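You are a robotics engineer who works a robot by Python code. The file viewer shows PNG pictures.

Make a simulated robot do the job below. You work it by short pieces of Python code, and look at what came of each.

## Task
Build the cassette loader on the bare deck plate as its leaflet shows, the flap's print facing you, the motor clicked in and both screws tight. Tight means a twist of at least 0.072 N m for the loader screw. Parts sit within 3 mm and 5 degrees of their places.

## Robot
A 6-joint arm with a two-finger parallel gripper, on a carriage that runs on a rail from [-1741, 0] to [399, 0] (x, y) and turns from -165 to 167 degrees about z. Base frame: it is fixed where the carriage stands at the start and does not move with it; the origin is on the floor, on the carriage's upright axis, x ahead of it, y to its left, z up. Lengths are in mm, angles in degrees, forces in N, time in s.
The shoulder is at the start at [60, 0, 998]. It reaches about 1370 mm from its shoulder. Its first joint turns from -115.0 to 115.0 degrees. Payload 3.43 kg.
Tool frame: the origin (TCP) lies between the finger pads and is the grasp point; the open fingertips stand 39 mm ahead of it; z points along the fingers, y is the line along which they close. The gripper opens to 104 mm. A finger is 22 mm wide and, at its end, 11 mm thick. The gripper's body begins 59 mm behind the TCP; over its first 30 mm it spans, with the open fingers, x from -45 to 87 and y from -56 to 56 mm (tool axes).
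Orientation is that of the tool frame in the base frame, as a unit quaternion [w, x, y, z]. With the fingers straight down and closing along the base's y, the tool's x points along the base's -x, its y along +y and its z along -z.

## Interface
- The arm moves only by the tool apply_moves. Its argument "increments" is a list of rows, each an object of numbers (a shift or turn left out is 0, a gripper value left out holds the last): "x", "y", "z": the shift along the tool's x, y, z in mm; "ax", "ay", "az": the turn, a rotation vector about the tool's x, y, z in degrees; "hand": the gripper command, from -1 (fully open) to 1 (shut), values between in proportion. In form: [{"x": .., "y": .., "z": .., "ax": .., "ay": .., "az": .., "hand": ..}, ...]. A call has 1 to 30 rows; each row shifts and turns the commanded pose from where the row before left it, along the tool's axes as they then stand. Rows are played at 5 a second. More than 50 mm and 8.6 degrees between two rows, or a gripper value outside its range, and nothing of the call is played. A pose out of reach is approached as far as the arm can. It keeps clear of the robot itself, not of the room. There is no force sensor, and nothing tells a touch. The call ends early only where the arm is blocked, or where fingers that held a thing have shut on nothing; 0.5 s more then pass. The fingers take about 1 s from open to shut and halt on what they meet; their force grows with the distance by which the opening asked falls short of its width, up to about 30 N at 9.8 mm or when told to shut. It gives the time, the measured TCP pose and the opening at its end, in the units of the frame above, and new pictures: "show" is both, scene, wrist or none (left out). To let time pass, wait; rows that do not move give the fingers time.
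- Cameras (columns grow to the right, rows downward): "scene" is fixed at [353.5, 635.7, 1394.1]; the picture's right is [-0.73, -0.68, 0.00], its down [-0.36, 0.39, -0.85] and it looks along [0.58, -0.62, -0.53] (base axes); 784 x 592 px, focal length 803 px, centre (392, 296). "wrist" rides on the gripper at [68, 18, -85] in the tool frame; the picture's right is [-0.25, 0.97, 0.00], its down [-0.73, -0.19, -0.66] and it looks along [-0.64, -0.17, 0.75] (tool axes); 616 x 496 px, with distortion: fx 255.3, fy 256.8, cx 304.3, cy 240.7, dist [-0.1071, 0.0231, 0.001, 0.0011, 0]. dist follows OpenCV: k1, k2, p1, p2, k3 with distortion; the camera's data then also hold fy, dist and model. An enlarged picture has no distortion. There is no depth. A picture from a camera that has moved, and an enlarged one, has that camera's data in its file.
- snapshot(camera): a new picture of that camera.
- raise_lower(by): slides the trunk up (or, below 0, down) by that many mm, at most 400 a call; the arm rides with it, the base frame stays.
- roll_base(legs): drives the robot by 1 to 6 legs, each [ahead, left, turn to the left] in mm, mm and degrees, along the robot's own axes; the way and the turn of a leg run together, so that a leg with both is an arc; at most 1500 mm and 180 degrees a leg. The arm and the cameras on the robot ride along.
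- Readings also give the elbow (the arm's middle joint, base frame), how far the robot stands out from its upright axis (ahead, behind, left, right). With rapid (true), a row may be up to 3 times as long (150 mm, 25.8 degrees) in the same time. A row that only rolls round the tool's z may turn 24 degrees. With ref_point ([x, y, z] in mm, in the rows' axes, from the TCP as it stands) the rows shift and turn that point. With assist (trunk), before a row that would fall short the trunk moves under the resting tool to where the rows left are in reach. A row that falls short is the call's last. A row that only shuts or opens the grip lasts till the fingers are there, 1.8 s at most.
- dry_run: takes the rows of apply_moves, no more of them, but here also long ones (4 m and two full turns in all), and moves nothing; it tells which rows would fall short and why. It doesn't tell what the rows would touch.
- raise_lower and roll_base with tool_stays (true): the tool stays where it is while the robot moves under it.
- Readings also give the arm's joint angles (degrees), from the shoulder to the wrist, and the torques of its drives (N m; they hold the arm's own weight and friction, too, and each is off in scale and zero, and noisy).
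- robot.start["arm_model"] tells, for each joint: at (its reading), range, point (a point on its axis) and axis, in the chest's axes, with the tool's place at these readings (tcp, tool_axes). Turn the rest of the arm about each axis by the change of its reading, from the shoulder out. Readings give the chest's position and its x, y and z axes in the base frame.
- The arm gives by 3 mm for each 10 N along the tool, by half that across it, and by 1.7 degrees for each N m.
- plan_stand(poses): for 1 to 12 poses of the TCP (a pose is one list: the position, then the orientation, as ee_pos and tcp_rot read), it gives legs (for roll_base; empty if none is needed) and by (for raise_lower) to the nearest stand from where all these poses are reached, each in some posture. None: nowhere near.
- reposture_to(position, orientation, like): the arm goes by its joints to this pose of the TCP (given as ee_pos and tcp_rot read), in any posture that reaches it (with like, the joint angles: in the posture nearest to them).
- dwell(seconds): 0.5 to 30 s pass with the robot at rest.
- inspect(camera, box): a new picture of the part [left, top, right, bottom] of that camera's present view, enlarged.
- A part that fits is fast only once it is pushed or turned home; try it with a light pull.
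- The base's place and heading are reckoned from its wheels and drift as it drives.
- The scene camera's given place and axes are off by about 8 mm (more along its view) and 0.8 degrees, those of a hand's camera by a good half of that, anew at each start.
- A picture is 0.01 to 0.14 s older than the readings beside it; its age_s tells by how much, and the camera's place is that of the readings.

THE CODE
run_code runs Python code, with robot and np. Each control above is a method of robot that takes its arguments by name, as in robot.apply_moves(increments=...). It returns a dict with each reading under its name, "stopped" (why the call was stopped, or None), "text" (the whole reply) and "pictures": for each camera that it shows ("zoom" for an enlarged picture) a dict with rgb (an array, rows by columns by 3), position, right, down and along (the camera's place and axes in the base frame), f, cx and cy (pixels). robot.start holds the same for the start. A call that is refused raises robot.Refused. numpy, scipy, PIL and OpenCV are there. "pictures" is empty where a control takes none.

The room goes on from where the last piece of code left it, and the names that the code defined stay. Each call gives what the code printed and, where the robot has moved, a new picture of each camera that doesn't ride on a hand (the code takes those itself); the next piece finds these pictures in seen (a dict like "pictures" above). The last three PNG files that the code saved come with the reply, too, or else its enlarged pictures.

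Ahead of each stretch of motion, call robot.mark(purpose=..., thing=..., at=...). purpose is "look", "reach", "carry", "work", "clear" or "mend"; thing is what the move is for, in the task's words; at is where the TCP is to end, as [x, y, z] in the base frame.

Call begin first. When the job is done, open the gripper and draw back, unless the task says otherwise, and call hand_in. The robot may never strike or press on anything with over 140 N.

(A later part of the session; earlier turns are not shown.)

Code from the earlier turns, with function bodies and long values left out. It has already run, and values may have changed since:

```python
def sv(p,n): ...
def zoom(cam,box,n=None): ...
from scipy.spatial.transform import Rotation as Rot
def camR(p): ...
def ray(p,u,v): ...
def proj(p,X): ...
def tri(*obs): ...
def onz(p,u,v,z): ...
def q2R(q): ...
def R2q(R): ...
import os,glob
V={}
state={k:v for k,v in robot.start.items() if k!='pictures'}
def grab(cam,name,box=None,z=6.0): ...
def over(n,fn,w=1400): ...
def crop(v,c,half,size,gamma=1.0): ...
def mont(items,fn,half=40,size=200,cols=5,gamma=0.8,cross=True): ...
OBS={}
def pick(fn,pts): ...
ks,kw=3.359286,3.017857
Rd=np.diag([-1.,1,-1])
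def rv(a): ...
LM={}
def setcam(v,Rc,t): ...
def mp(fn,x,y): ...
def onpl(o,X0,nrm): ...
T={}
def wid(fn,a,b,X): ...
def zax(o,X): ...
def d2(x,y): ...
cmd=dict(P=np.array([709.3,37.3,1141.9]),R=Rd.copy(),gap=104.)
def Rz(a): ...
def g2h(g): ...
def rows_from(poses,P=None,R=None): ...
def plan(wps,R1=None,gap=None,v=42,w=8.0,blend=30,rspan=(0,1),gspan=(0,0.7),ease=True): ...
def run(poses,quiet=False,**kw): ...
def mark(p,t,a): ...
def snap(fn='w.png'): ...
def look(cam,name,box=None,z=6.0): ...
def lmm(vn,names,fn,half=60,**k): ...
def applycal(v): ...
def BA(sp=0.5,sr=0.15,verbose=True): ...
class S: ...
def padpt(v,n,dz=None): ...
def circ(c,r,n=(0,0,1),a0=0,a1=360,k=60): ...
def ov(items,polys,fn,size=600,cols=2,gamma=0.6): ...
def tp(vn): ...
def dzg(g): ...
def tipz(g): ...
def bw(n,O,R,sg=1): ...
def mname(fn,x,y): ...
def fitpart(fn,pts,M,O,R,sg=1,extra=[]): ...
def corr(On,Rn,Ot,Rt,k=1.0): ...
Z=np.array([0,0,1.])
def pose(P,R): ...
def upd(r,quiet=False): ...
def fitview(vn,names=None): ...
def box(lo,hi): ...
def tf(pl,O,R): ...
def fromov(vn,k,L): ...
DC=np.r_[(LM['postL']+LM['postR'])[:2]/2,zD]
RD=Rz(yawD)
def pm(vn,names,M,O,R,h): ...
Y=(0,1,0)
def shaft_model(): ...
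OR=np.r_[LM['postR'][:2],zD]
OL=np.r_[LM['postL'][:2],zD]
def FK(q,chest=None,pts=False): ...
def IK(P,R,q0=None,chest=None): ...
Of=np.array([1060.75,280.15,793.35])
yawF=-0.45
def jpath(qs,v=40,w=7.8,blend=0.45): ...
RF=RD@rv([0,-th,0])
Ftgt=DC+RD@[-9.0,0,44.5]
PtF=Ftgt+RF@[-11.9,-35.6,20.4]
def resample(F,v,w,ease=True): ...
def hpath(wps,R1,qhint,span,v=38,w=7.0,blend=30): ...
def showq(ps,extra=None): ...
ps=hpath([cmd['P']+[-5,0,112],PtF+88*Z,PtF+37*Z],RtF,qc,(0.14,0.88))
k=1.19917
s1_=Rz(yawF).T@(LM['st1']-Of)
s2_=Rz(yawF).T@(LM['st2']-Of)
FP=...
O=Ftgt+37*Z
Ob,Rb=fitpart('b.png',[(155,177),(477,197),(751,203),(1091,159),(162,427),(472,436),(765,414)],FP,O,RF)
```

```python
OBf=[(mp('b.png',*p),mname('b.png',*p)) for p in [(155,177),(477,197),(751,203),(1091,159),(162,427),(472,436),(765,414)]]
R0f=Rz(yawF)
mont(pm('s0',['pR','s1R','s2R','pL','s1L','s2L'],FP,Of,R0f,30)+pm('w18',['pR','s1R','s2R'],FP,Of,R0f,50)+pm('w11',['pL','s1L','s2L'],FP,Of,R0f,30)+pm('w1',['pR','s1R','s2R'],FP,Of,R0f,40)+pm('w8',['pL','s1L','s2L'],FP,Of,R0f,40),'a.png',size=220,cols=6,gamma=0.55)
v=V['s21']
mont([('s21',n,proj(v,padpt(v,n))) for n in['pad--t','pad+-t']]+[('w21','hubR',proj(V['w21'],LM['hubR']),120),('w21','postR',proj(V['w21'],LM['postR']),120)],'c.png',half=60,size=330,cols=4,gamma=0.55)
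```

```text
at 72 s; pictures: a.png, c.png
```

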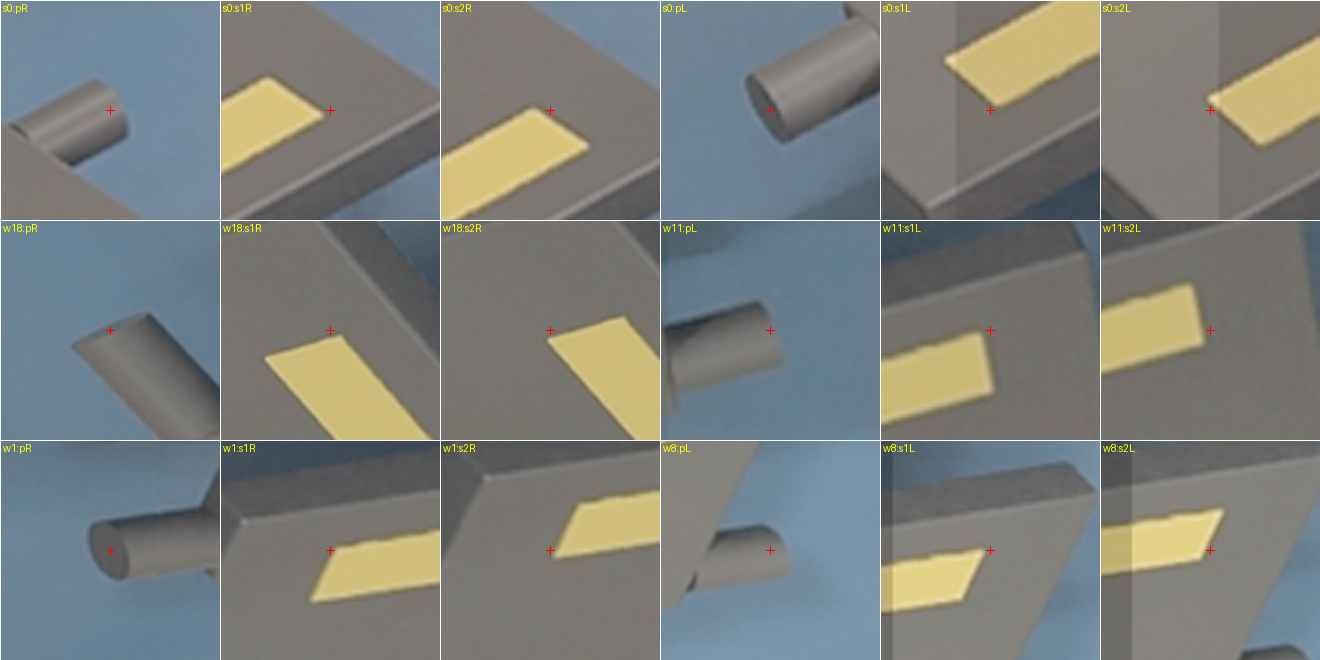

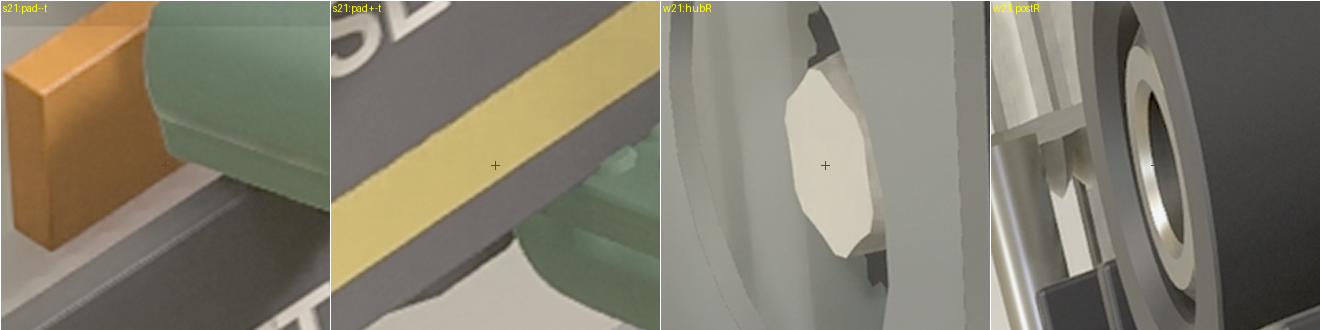

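```python
pick('c.png',[(830,163),(1161,168)]);fitview('w21')
for n,L in {'pR':[(108,109),(111,330),(109,551)],'s1R':[(325,116),(343,335),(336,549)],'s2R':[(533,107),(547,339),(554,558)],'pL':[(768,108),(771,333),(777,550)],'s1L':[(998,108),(982,332),(986,548)],'s2L':[(1207,98),(1204,344),(1202,560)]}.items():
    X,e=tri(*[mp('a.png',*p) for p in L]);FP[n]=R0f.T@(X-Of);print(n,FP[n],e)
Ob,Rb=fitpart(None,[],FP,O,RF,extra=OBf)
for n in FP: print(n,Ob+Rb@FP[n])
print(tri(OBf[0][0],OBf[3][0]))
P,R=tp('w21');print('in hand',R.T@(Ob-P),np.degrees(Rot.from_matrix(Rb@Rz(90)@Rd@R.T).as_rotvec()))
```

```text
w21 d [-0.02 -0.6   0.72 -0.01 -0.03 -0.13] vs cmd [-0.96 -0.68  0.93] [ 0.21  0.03 -0.07] res [1.5 0.7 1.2 1.3 0.8 0.2]
pR [   0.1  -104.27   -0.03] [0.02, 0.09, 0.07]
s1R [-22.86 -91.86   1.78] [0.03, 0.18, 0.22]
s2R [-17.68 -91.82   1.89] [0.06, 0.16, 0.1]
pL [ -0.28 104.38   0.4 ] [0.07, 0.16, 0.1]
s1L [-22.98  91.93   1.98] [0.06, 0.13, 0.08]
s2L [-17.66  91.92   2.04] [0.1, 0.11, 0.05]
origin [792.71 264.36 885.42] d [-1.97 -0.08  1.42] rot [ 0.35  0.56 -0.56] res [1.4 0.2 1.5 0.3 2.3 1.1 0.4]
pR [791.57 160.1  884.88]
pL [793.44 368.74 885.9 ]
s1R [783.82 172.73 863.32]
s2R [785.1  172.73 868.34]
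s1L [785.69 356.51 864.38]
s2L [787.07 356.45 869.52]
(array([791.58, 160.14, 884.94]), [0.0, 0.0])
in hand [-36.25 -11.99  19.28] [ 0.14  0.52 -0.49]
at 72 s; pictures: none, as the robot has not moved
```

```python
Oc=(Ob+Rb@FP['pR']+Ob+Rb@FP['pL'])/2
Pn,Rn=corr(Oc,np.eye(3),[794.5,264.5,881],rv([-0.28,0,0.39]));print(Pn)
e=S().go(Pn,Pn-22*Z,R1=Rn,rspan=(0,0.2),v=6,blend=1).run()
look('wrist','w22',[200,0,520,330]);look('scene','s22',[200,360,440,560])
O=np.array([794.55,264.5,859]);FP['pR']=np.array([0,-104.3,0]);FP['pL']=np.array([0,104.3,0])
mont(pm('w22',['pR'],FP,O,RF,250)+pm('s22',['pR','pL'],FP,O,RF,100),'b.png',size=440,cols=3,gamma=0.5)
```

```text
[774.08 228.78 873.57]
t 73.8 pos [773.3, 230.0, 851.5] err [-0.78  1.22 -0.07] [0.45 0.18 0.14] gap 29.8 stop None 
   q [-15.2, 53.7, 0.0, 135.9, 22.3, -83.8, -86.0] tq [0.16, -72.63, -0.93, -1.77, 0.14, -1.85, -0.18]
at 74 s; pictures: scene, b.png
```

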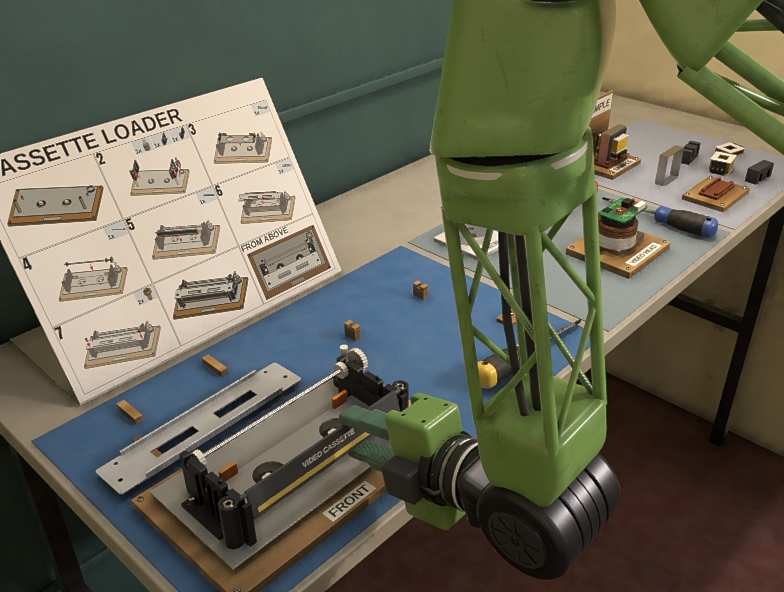

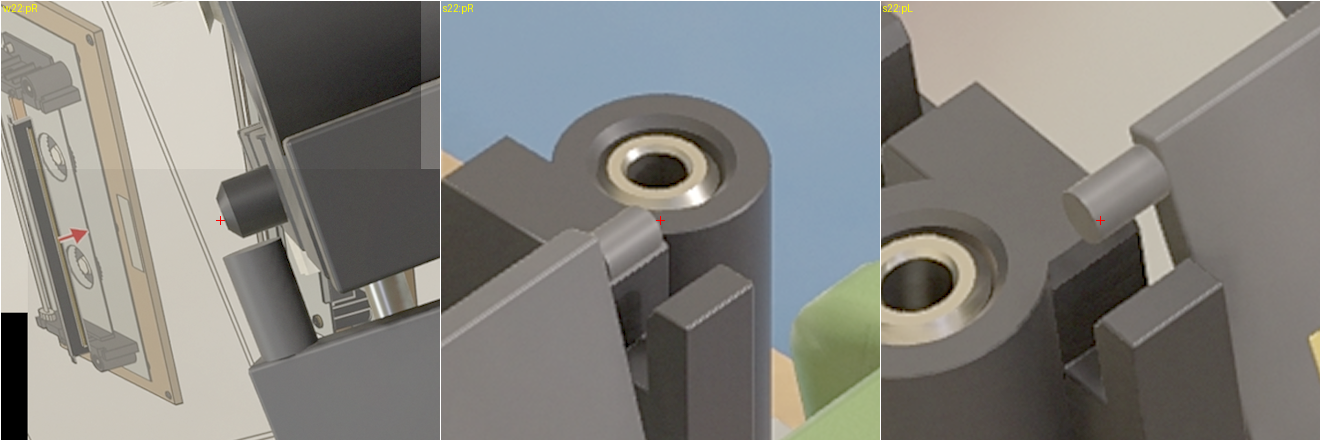

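```python
LM['Rfti']=np.array([787.6,164.6,854.4]);pick('b.png',[(331,291,'Rfti')]);fitview('w22')
X,e=tri(mp('b.png',252,249),mp('b.png',647,225));print(X,e,onpl(mp('b.png',1084,219),X+[0,208.6,0],Y))
del OBS[('w22','Rfti')]
```

```text
w22 d [ 0.06 -0.57  0.26 -0.   -0.   -0.  ] vs cmd [-0.71  0.65  0.19] [0.45 0.17 0.14] res [0.]
[794.97 161.35 858.3 ] [0.44, 0.44] [794.77 369.95 859.9 ]
at 74 s; pictures: none, as the robot has not moved
```

```python
Pn,Rn=corr(np.array([794.85,265.6,859.1]),np.eye(3),[794.55,264.7,857.3],rv([-0.3,0,-0.08]));print(Pn)
e=S().go(Pn,Pn-9.9*Z,R1=Rn,rspan=(0,0.2),v=2.6,blend=0.6).run()
look('wrist','w23',[200,0,520,130]);look('scene','s23',[200,360,440,560])
O=np.array([794.55,264.5,847.3])
mont(pm('w23',['pR'],FP,O,RF,250)+pm('s23',['pR','pL'],FP,O,RF,100),'b.png',size=440,cols=3,gamma=0.5)
ov([('s23',O+[0,90,-12],30),('s23',O+[0,-35,-22],45)],[tf([[FP[k] for k in('s1R','s2R','s2L','s1L','s1R')]],O,RF)],'a.png')
```

```text
[773.73 227.87 849.97]
t 75.5 pos [771.5, 227.9, 840.0] err [-2.23  0.03 -0.07] [ 0.51 -0.29  0.14] gap 29.8 stop None 
   q [-15.1, 55.1, 0.0, 135.9, 22.3, -85.4, -85.8] tq [-1.14, -72.54, -1.3, -0.37, 0.26, -0.52, -0.25]
at 75 s; pictures: scene, b.png, a.png
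```

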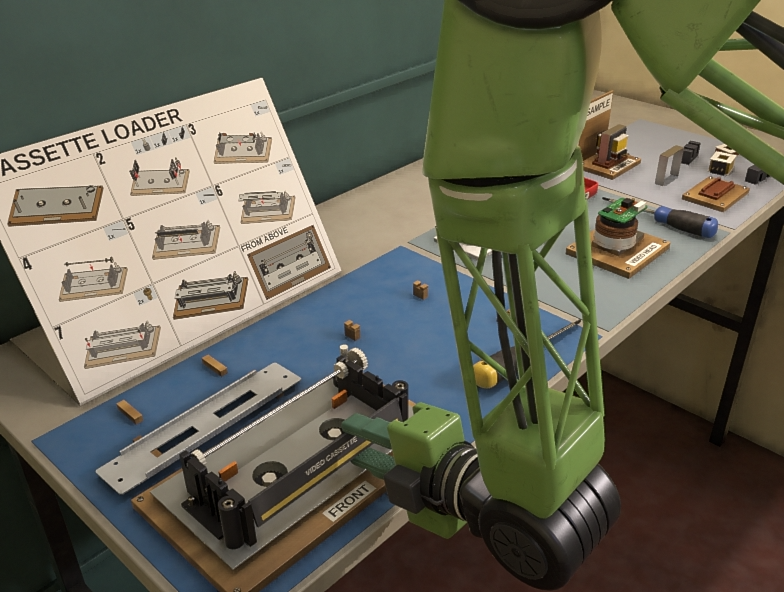

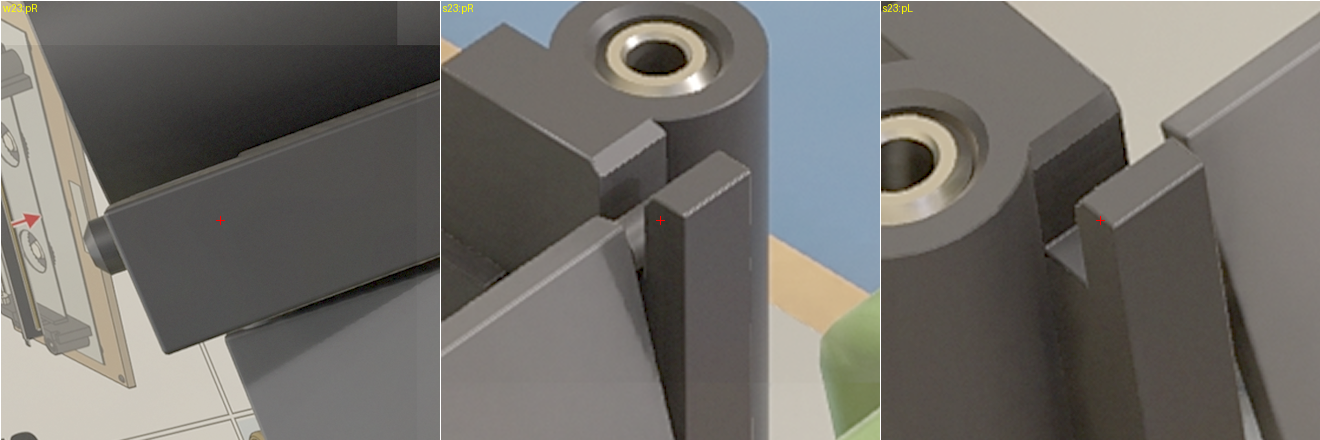

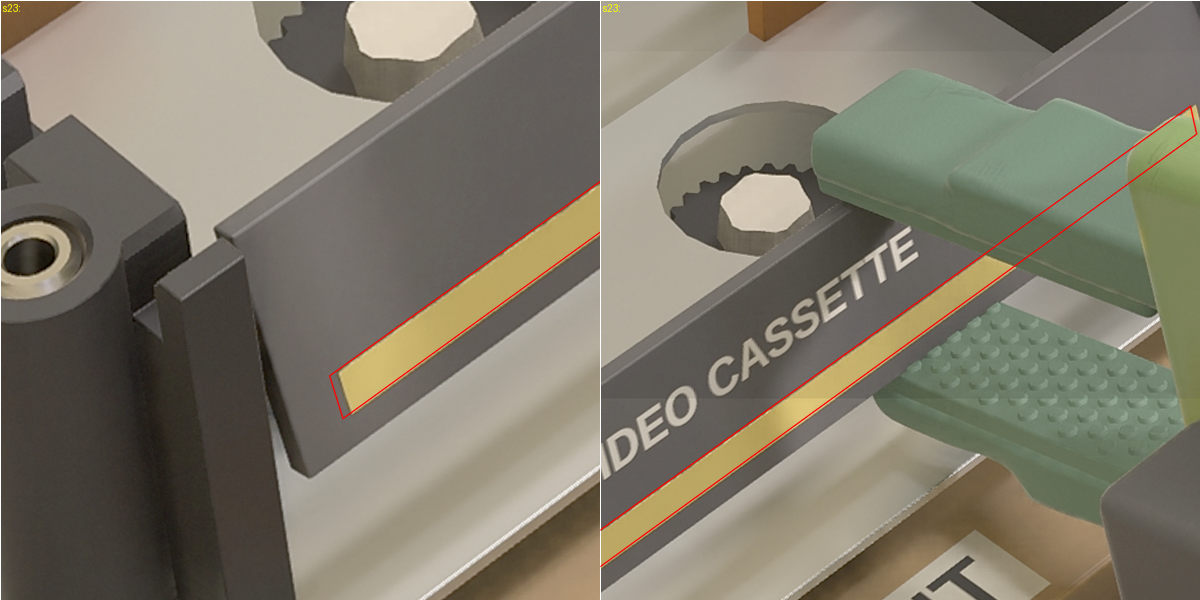

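```python
Op=(LM['tpR1']+LM['tpL1'])/2;d=LM['tpL1']-LM['tpR1']+LM['tpL2']-LM['tpR2'];yawP=-np.degrees(np.arctan2(d[0],d[1]));Rp=Rz(yawP)
PM={n:Rp.T@(LM[n]-Op) for n in('tpR1','tpR2','tpL1','tpL2')};print(Op,yawP,PM)
PW=box((-17.7,-124.3,-2),(31.8,124.3,0))+box((-17.7,-94,0),(-15.7,94,6))+box((29.8,-94,0),(31.8,94,6))
ov([('s0',Op+[7,100,0],38),('w18',Op+[7,-95,0],45),('w11',Op+[7,100,0],38),('w15',Op+[-10,-110,0],60)],[tf(PW,Op,Rp),[np.array([[929.3,108,795.2],[929.8,414,795.2]])]],'a.png',size=600)
G=Op+Rp@[7.05+0.9,-45,24.9];print(G)
RG=Rp@Rz(90)@Rd
B0=cmd['P']-38*cmd['R'][:,2]
ps=hpath([B0,[B0[0]+5,B0[1],925],[G[0],G[1],925],G],RG,[-5,50,0,80,0,45,-80],(0.2,0.8),blend=25,v=36)
showq(ps,lambda p:min((p[0]+p[1]@a)[2] for a in([0,40,31],[0,-40,31],[0,62,-55])).round())
S().add(ps).dry()
```

```text
[965.22 292.23 793.62] 1.4207213824030225 {'tpR1': array([   0.02, -113.73,   -0.01]), 'tpR2': array([  24.93, -103.8 ,   -0.03]), 'tpL1': array([ -0.02, 113.73,   0.01]), 'tpL2': array([ 24.96, 103.79,  -0.02])}
[974.28 247.44 818.52]
[760.64 227.86 843.57] z [ 0.97  0.   -0.26] x [ 0.   -1.    0.01] [-15.61  54.67   0.   137.13  23.02 -85.83 -85.85] 0.0 797.0
[740.15 227.83 858.73] z [ 0.97  0.   -0.26] x [ 0.   -1.    0.01] [-16.52  53.29   0.   139.73  23.86 -86.88 -85.18] 0.0 812.0
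[739.94 227.83 893.76] z [ 0.97  0.   -0.26] x [ 0.   -1.    0.01] [-16.53  49.5    0.   140.3   23.98 -83.93 -86.49] 0.0 847.0
[746.41 228.25 917.1 ] z [ 0.94  0.02 -0.34] x [ 0.01 -1.   -0.03] [-15.7   45.09   0.   139.38  22.38 -74.35 -86.15] 0.0 869.0
[767.16 229.95 924.99] z [ 0.9   0.04 -0.44] x [ 0.   -1.   -0.08] [-14.17  42.26   0.   136.09  20.23 -62.56 -85.25] 0.0 876.0
[789.86 231.87 925.  ] z [ 0.84  0.06 -0.53] x [-0.   -0.99 -0.12] [-12.59  40.75   0.   132.09  18.11 -50.92 -84.37] 0.0 875.0
[812.93 233.82 925.  ] z [ 0.78  0.09 -0.63] x [-0.01 -0.99 -0.15] [-11.06  39.82   0.   127.58  15.96 -39.08 -83.47] 0.0 875.0
[836.21 235.78 925.  ] z [ 0.7   0.11 -0.71] x [-0.01 -0.99 -0.16] [ -9.67  39.5    0.   122.56  13.79 -27.15 -82.57] 0.0 876.0
[859.51 237.75 925.  ] z [ 0.6   0.13 -0.79] x [-0.01 -0.99 -0.17] [ -8.48  39.78   0.   117.04  11.62 -15.19 -81.66] 0.0 877.0
[882.73 239.71 925.  ] z [ 0.51  0.13 -0.85] x [-0.01 -0.99 -0.16] [ -7.53  40.67   0.   111.04   9.49  -3.28 -80.78] 0.0 879.0
[905.79 241.66 925.  ] z [ 0.4   0.13 -0.91] x [-0.01 -0.99 -0.14] [ -6.85  42.11   0.   104.57   7.28   8.55 -79.84] 0.0 881.0
[928.7  243.59 925.  ] z [ 0.29  0.11 -0.95] x [ 0.   -0.99 -0.11] [ -6.42  44.08   0.    97.63   5.16  20.3  -78.95] 0.0 884.0
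[951.5  245.52 924.92] z [ 0.18  0.08 -0.98] x [ 0.01 -1.   -0.08] [ -6.22  46.56   0.    90.2    3.03  31.99 -78.06] 0.0 887.0
[969.79 247.06 916.68] z [ 0.07  0.03 -1.  ] x [ 0.02 -1.   -0.03] [ -6.23  49.66   0.    83.16   1.09  42.65 -77.25] 0.0 883.0
[974.28 247.44 894.39] z [ 0.  0. -1.] x [ 0.02 -1.    0.  ] [ -6.35  52.28   0.    79.87  -0.    47.85 -76.8 ] 0.0 863.0
[974.28 247.44 859.16] z [ 0.  0. -1.] x [ 0.02 -1.    0.  ] [ -6.35  54.17   0.    80.5   -0.    45.33 -76.8 ] 0.0 828.0
[974.28 247.44 832.07] z [ 0.  0. -1.] x [ 0.02 -1.    0.  ] [ -6.35  55.69   0.    80.82  -0.    43.49 -76.8 ] 0.0 801.0
[974.28 247.44 818.52] z [ 0.  0. -1.] x [ 0.02 -1.    0.  ] [ -6.35  56.47   0.    80.93  -0.    42.6  -76.8 ] 0.0 788.0
18 rows; every row is in reach
at 75 s; pictures: scene, a.png
```

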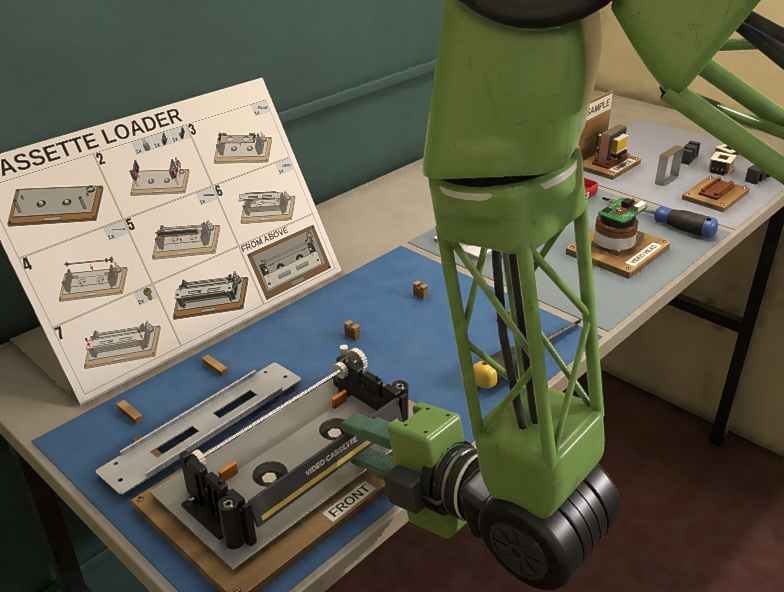

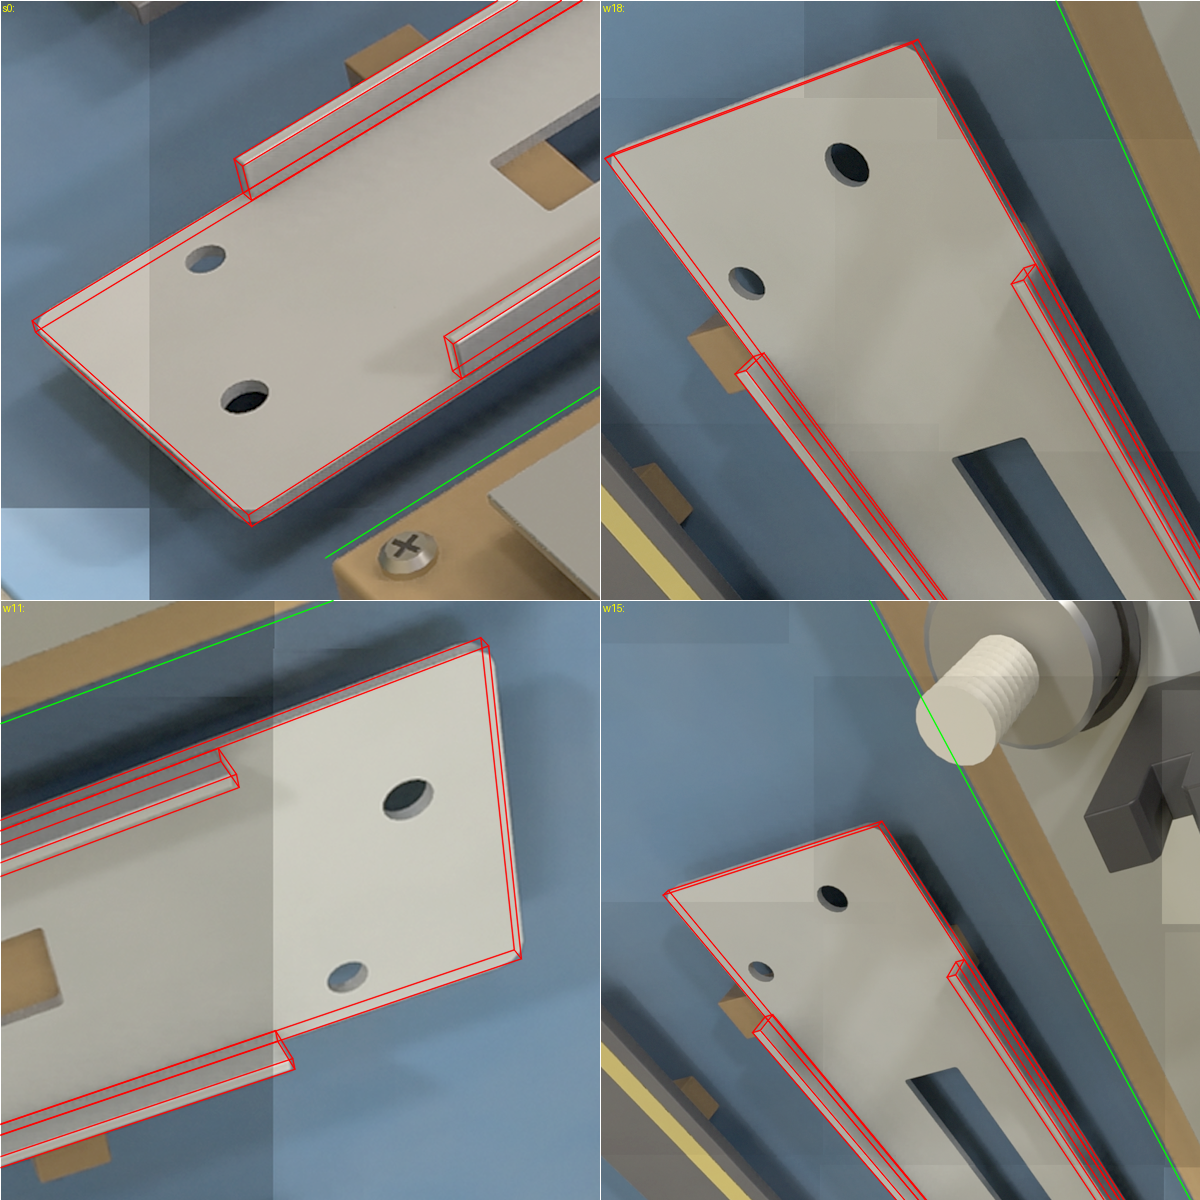

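```python
mark('clear','flap',B0)
S().grip(36.5).run()
snap('c.png')
ps=[(p[0],p[1],{5:44,6:51,7:59}.get(i)) for i,p in enumerate(ps)]
mark('reach','top plate',G)
S().add(ps).run()
look('wrist','w24',[0,0,616,330]);over('w24','a.png')
look('scene','s24',[170,330,440,560]);over('s24','b.png',1300)
```

```text
t 76.5 pos [771.9, 227.8, 839.5] err [-1.83 -0.07 -0.57] [ 0.22 -0.    0.12] gap 36.8 stop None 
   q [-15.0, 55.0, 0.0, 135.8, 22.3, -85.0, -86.2] tq [0.25, -74.84, -1.2, -0.73, 0.23, -1.64, -0.24]
t 80.7 pos [974.2, 247.9, 818.9] err [-0.08  0.46  0.38] [ 0.24 -0.08  0.04] gap 58.5 stop None 
   q [-6.3, 56.3, 0.0, 81.2, 0.3, 42.4, -77.0] tq [0.08, -88.69, 0.17, -10.19, 0.08, -0.02, -0.05]
w24 (2299, 4225, 3) scale 3.017857142857143
s24 (1380, 1620, 3) scale 1.2461538461538462
at 82 s; pictures: scene, c.png, a.png, b.png
```

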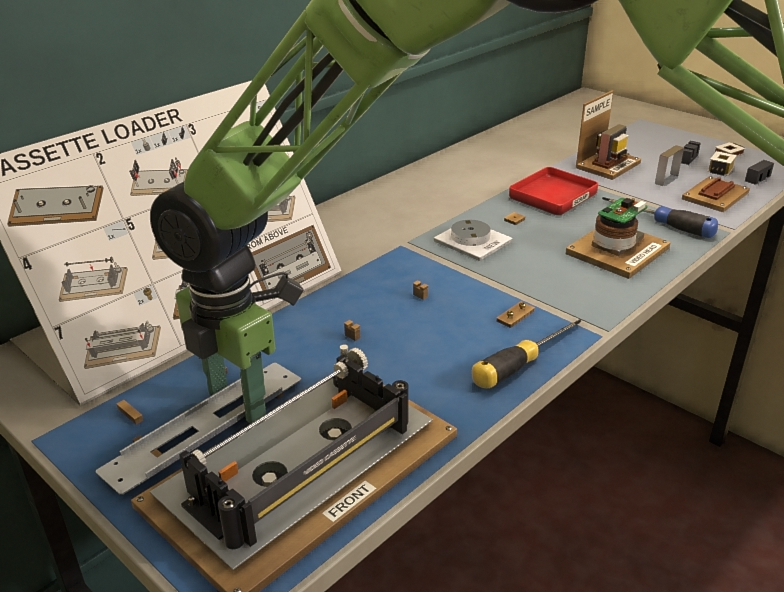

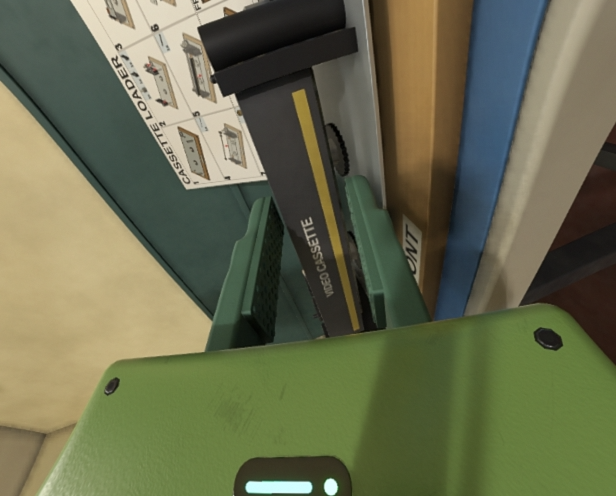

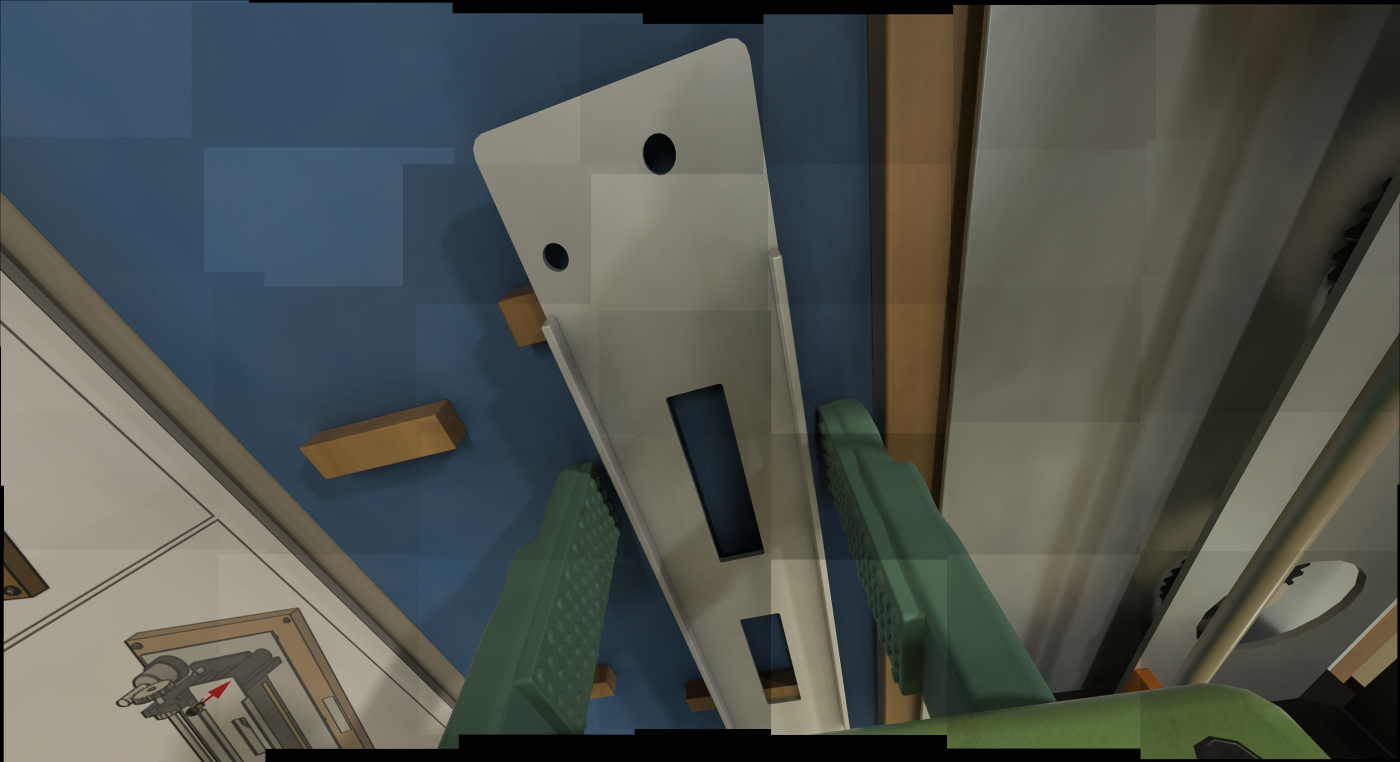

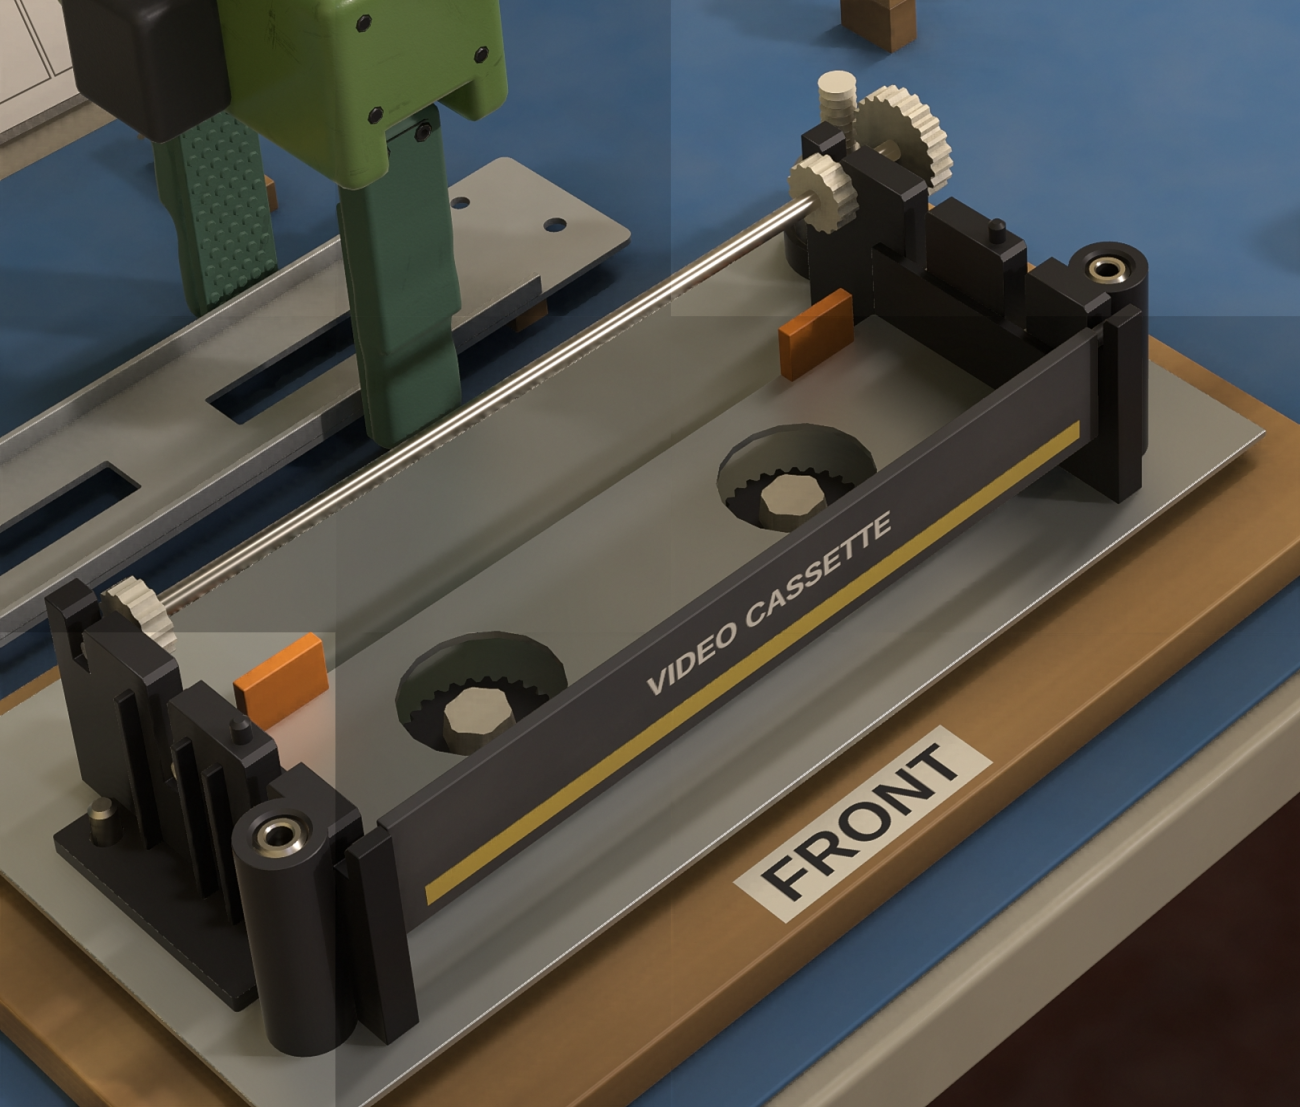

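```python
look('scene','s25',[200,370,420,540])
O=np.array([794.55,264.0,847.3]);RV=RD@rv([0,-90,0])
FW=[[FP[k] for k in('s1R','s2R','s2L','s1L','s1R')]]+box((-26.1,-98.2,-1.7),(2.3,98.2,1.7))
ov([('s25',O+[0,90,-12],25),('s25',O+[0,-90,-12],25)],[tf(FW,O,RV)],'c.png')
mark('reach','top plate',G)
S().go(cmd['P']+[-0.9,0,0],v=5,ease=False).grip(0).run()
assert 47<state['finger_gap']<52
Ptgt=np.r_[DC[:2],854.2+2.02]
Hh=Ptgt+RD@[7.05,-45,24.9]
mark('carry','top plate',Hh)
S().go([*cmd['P'][:2],915],[Hh[0],Hh[1],915],Hh+11*Z,R1=RD@Rz(90)@Rd,rspan=(0.2,0.9),blend=25,v=30).run()
look('wrist','w26',[0,0,616,330]);over('w26','a.png')
look('scene','s26',[170,330,440,560]);over('s26','b.png',1300)
```

```text
t 82.9 pos [973.2, 249.8, 819.8] err [-0.18  2.36  1.28] [ 0.24 -0.08  0.04] gap 49.8 stop None 
   q [-6.4, 56.4, 0.0, 81.3, 0.3, 42.2, -76.9] tq [1.04, -89.79, -1.51, -9.86, -0.24, -0.01, 0.06]
t 85.7 pos [810.3, 218.1, 891.1] err [-0.36 -1.32 -1.02] [ 0.32 -0.   -0.07] gap 49.8 stop None 
   q [-7.2, 42.5, 0.0, 106.2, 0.6, 31.2, -74.9] tq [-0.19, -75.86, -1.09, -8.97, -0.08, 0.13, -0.18]
w26 (2299, 4225, 3) scale 3.017857142857143
s26 (1380, 1620, 3) scale 1.2461538461538462
at 86 s; pictures: scene, c.png, a.png, b.png
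```

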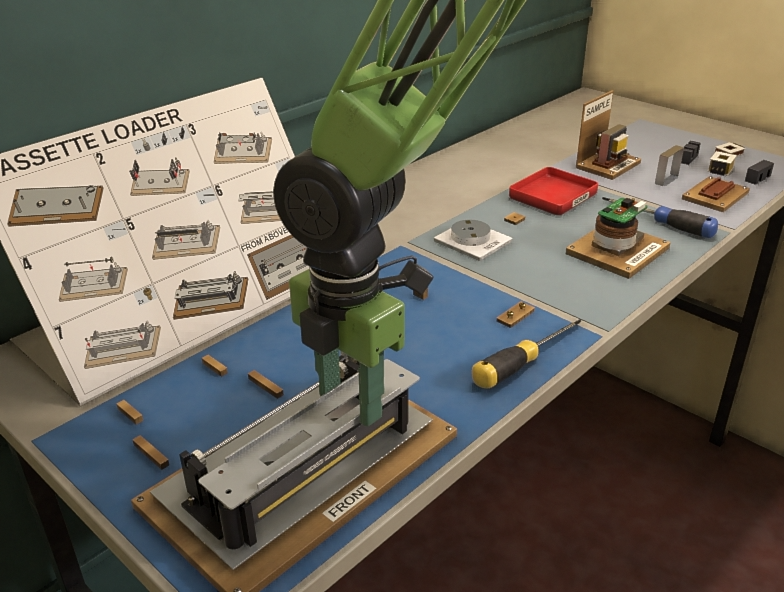

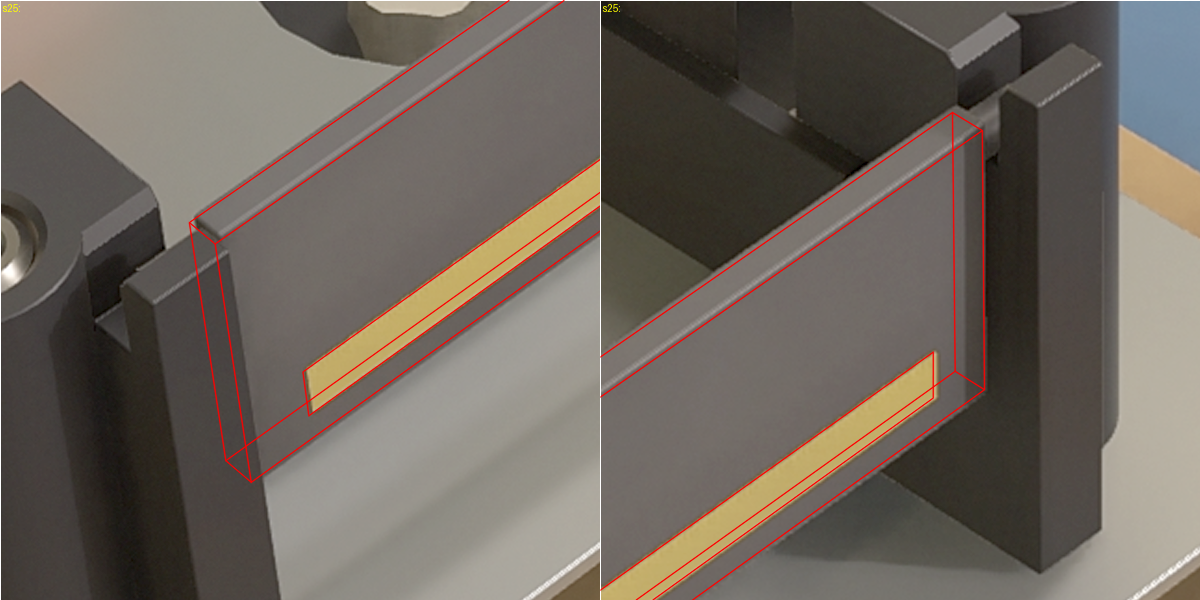

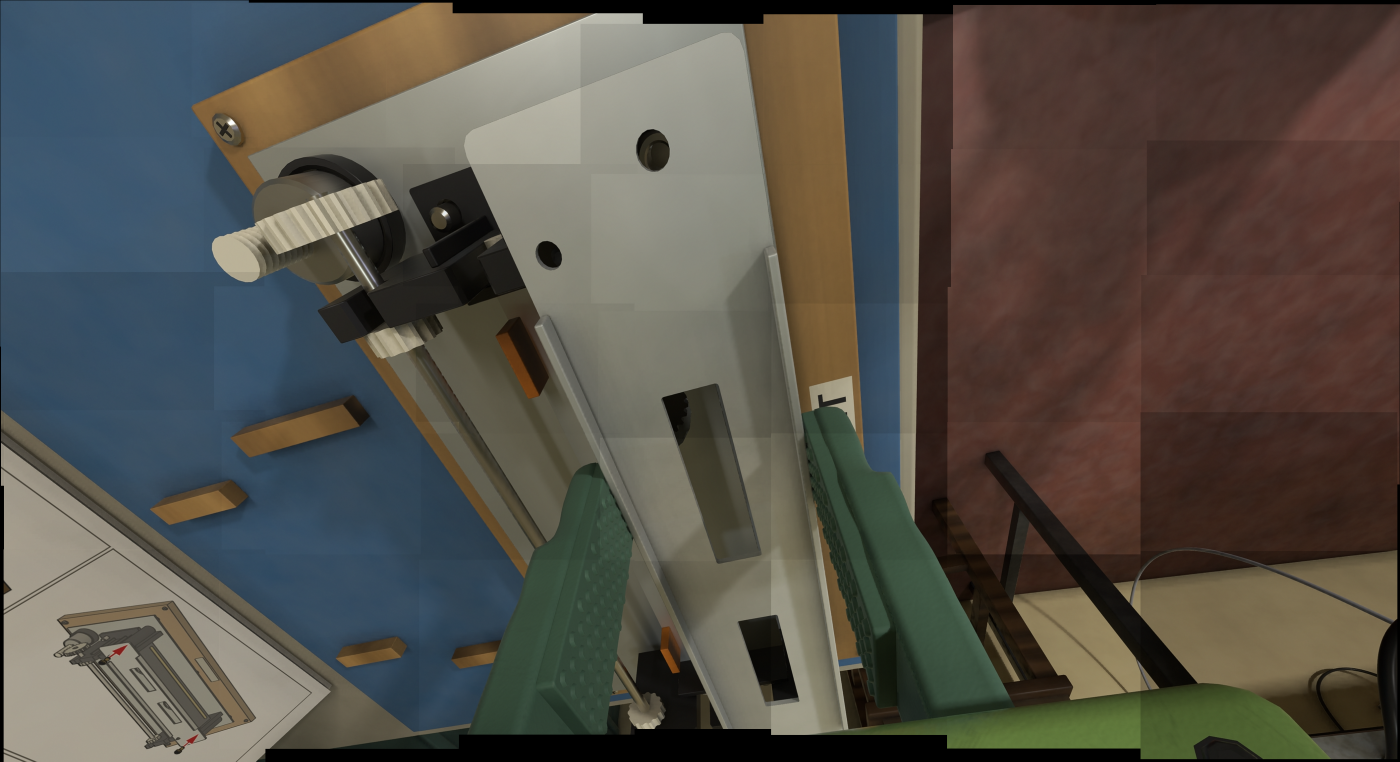

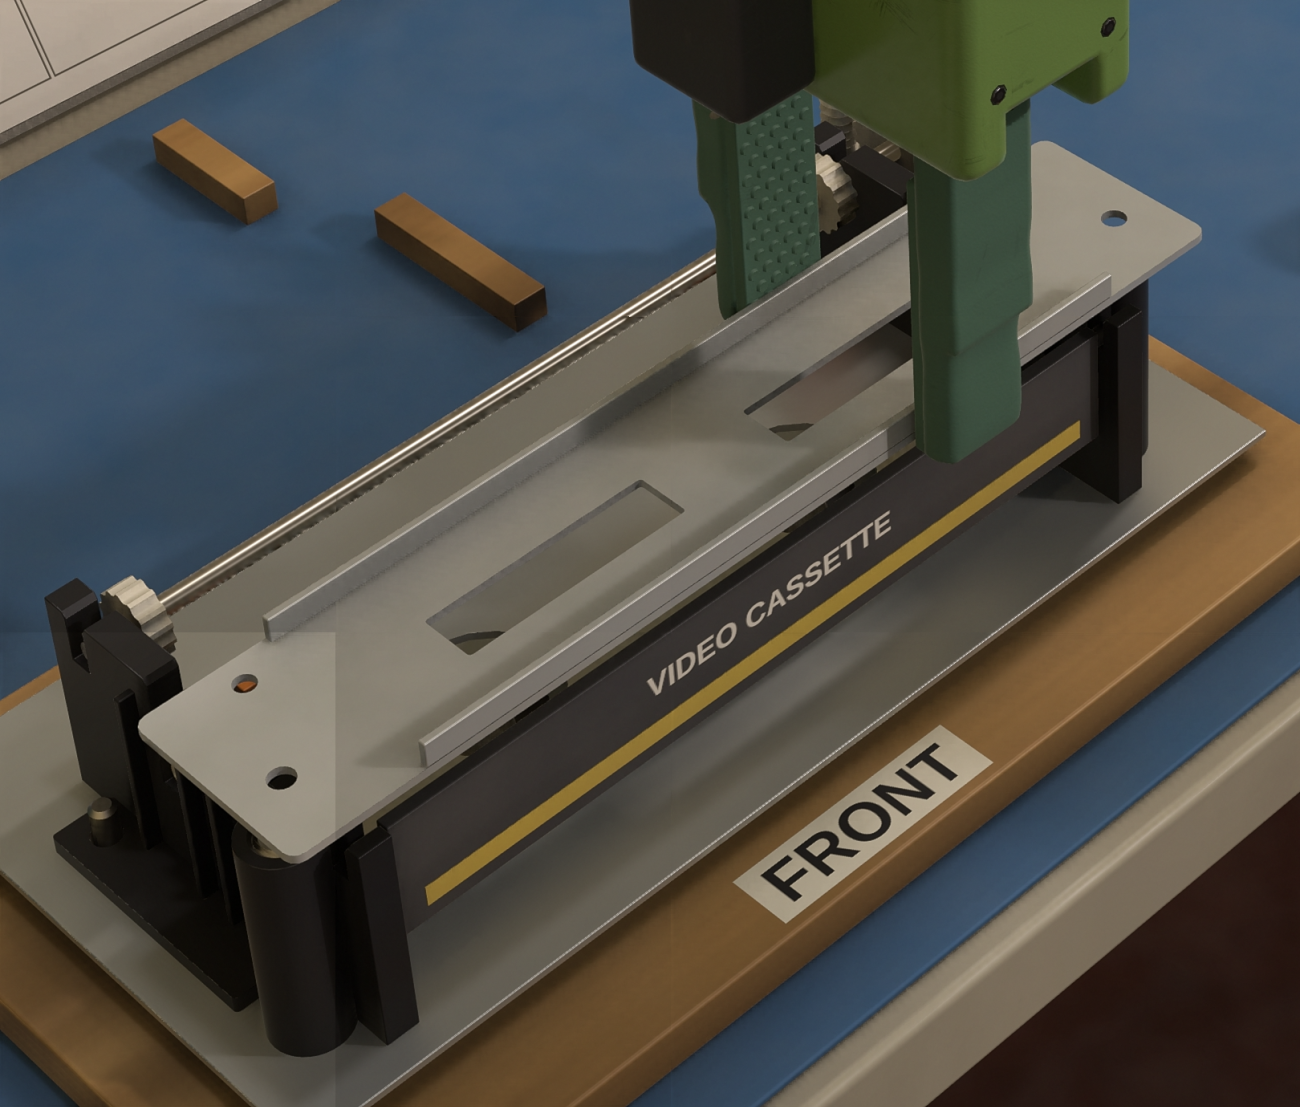

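```python
lmm('w26',['scrBR','pinR','lb3','lb4'],'a.png',half=110,size=250,cols=4,gamma=0.6)
mont([('s0','flap',np.array([345,745])*ks,660)],'x1.png',size=1200,cols=1);os.remove('x1.png')
for n,q in {'wa':(365,790),'wb':(405,823),'wc':(635,677),'wd':(596,646)}.items(): PM[n]=Rp.T@(onz(*mp('x1.png',*q),Op[2])-Op);print(n,PM[n])
O=Ptgt+11*Z
mont(pm('w26',['tpR1','tpR2'],PM,O,RD,110)+pm('w26',['wa','wb','wc','wd'],PM,O,RD,50)+pm('s26',['tpR1','tpL1','tpL2','wa','wb','wc','wd'],PM,O,RD,40)+[('s24','pinL',proj(V['s24'],bw('pin',OL,RD,-1)),40),('s24','pinR',proj(V['s24'],bw('pin',OR,RD)),40)],'b.png',size=250,cols=5,gamma=0.6)
```

```text
wa [12.09 69.63  0.  ]
wb [-1.72 69.7   0.  ]
wc [-1.32 14.24  0.  ]
wd [12.4  13.87  0.  ]
at 86 s; pictures: a.png, b.png
```

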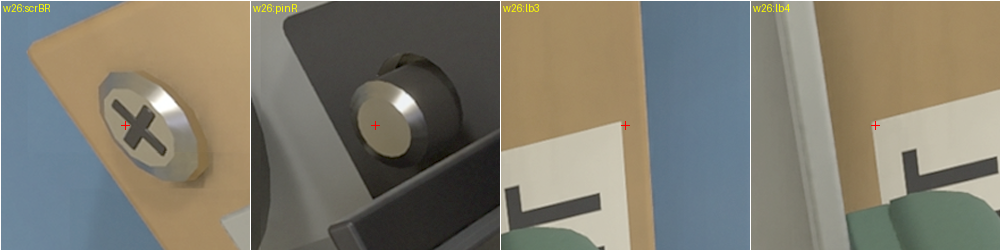

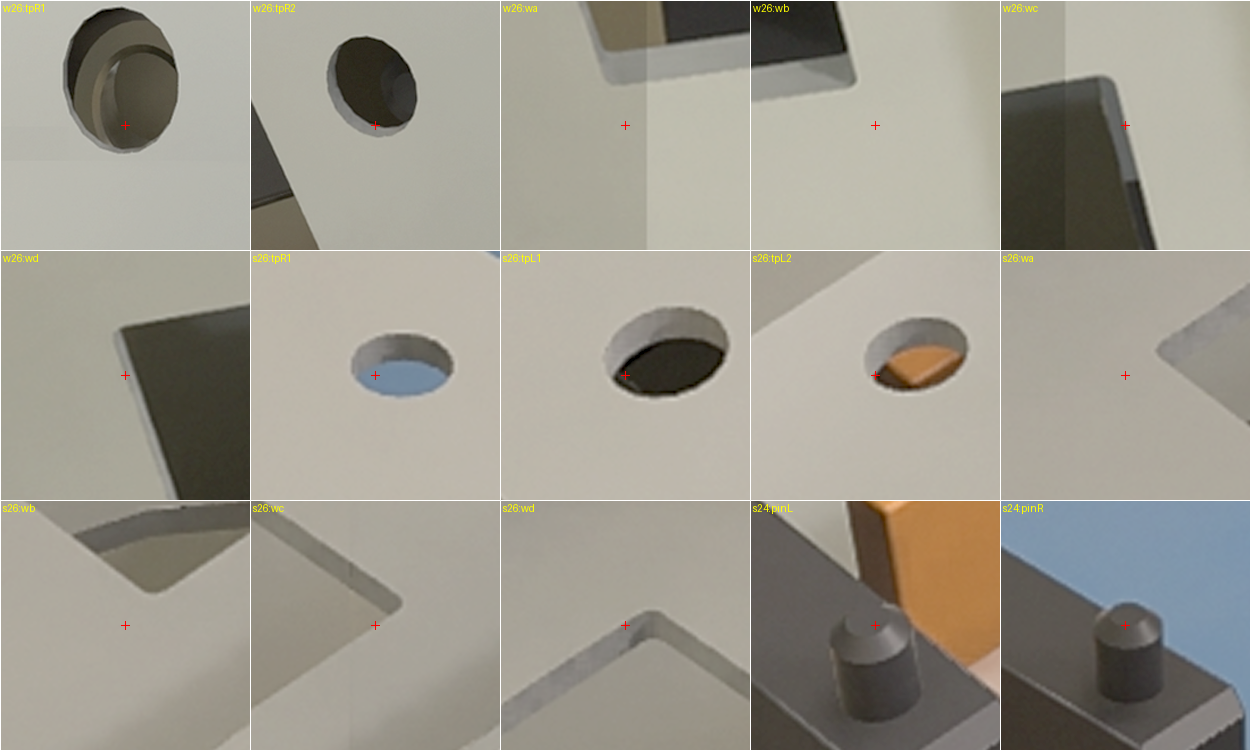

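```python
pick('a.png',[(139,128),(384,126),(622,121),(871,122)]);fitview('w26')
PM.update(wa=[12.3,69.8,0],wb=[-1.55,69.8,0],wc=[-1.55,14,0],wd=[12.3,14,0])
Ob,Rb=fitpart('b.png',[(121,80),(372,87),(607,86),(859,86),(1111,73),(113,330),(402,365),(666,353),(916,355),(1152,351),(152,598),(407,603),(652,606)],PM,O,RD)
pL=onz(*mp('b.png',867,623),859.1);pR=onz(*mp('b.png',1127,614),859.1)
print('pins',pL,pR);print('holes',Ob+Rb@PM['tpL2'],Ob+Rb@PM['tpR2']);print('screw holes',Ob+Rb@PM['tpL1'],Ob+Rb@PM['tpR1'],LM['postL'],LM['postR'])
```

```text
w26 d [ 0.08 -0.42  1.51  0.05  0.06  0.02] vs cmd [-0.29 -1.74  0.49] [ 0.37  0.06 -0.05] res [0.1 0.3 1.  1.2]
origin [803.72 262.41 867.27] d [ 0.04 -2.02  0.05] rot [-0.01  0.27 -0.12] res [1.4 2.1 1.2 0.7 2.8 2.  2.1 3.7 3.4 0.9 0.8 0.7 0.3]
pins [828.72 368.3  859.1 ] [828.62 160.16 859.1 ]
holes [829.06 366.1  867.11] [828.27 158.51 867.14]
screw holes [804.11 376.13 867.26] [803.33 148.68 867.28] [803.85 378.1  853.71] [803.51 150.76 853.75]
at 86 s; pictures: none, as the robot has not moved
```

```python
Pn,Rn=corr(Ob,np.eye(3),[803.7,264.15,864.5],rv([0,-0.2,0.12]));print(Pn)
e=S().go(Pn,Pn-8.4*Z,R1=Rn,rspan=(0,0.25),v=2.2,blend=0.6).run()
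look('wrist','w27',[60,0,420,200]);look('scene','s27',[170,350,440,560]);over('s27','b.png',1300)
mont(pm('w27',['tpR1','tpR2'],PM,Ptgt,RD,110)+pm('s27',['tpR1','tpL1','tpL2'],PM,Ptgt,RD,40),'a.png',size=250,cols=5,gamma=0.6)
```

```text
[810.65 221.18 889.38]
t 87.7 pos [810.1, 220.1, 882.0] err [-0.55 -1.08  1.02] [ 0.32  0.2  -0.19] gap 49.8 stop None 
   q [-7.5, 43.2, 0.0, 106.4, 0.5, 30.3, -74.6] tq [0.47, -74.21, -0.89, -8.37, 0.53, -0.08, -0.49]
s27 (1260, 1620, 3) scale 1.2461538461538462
at 88 s; pictures: scene, b.png, a.png
```

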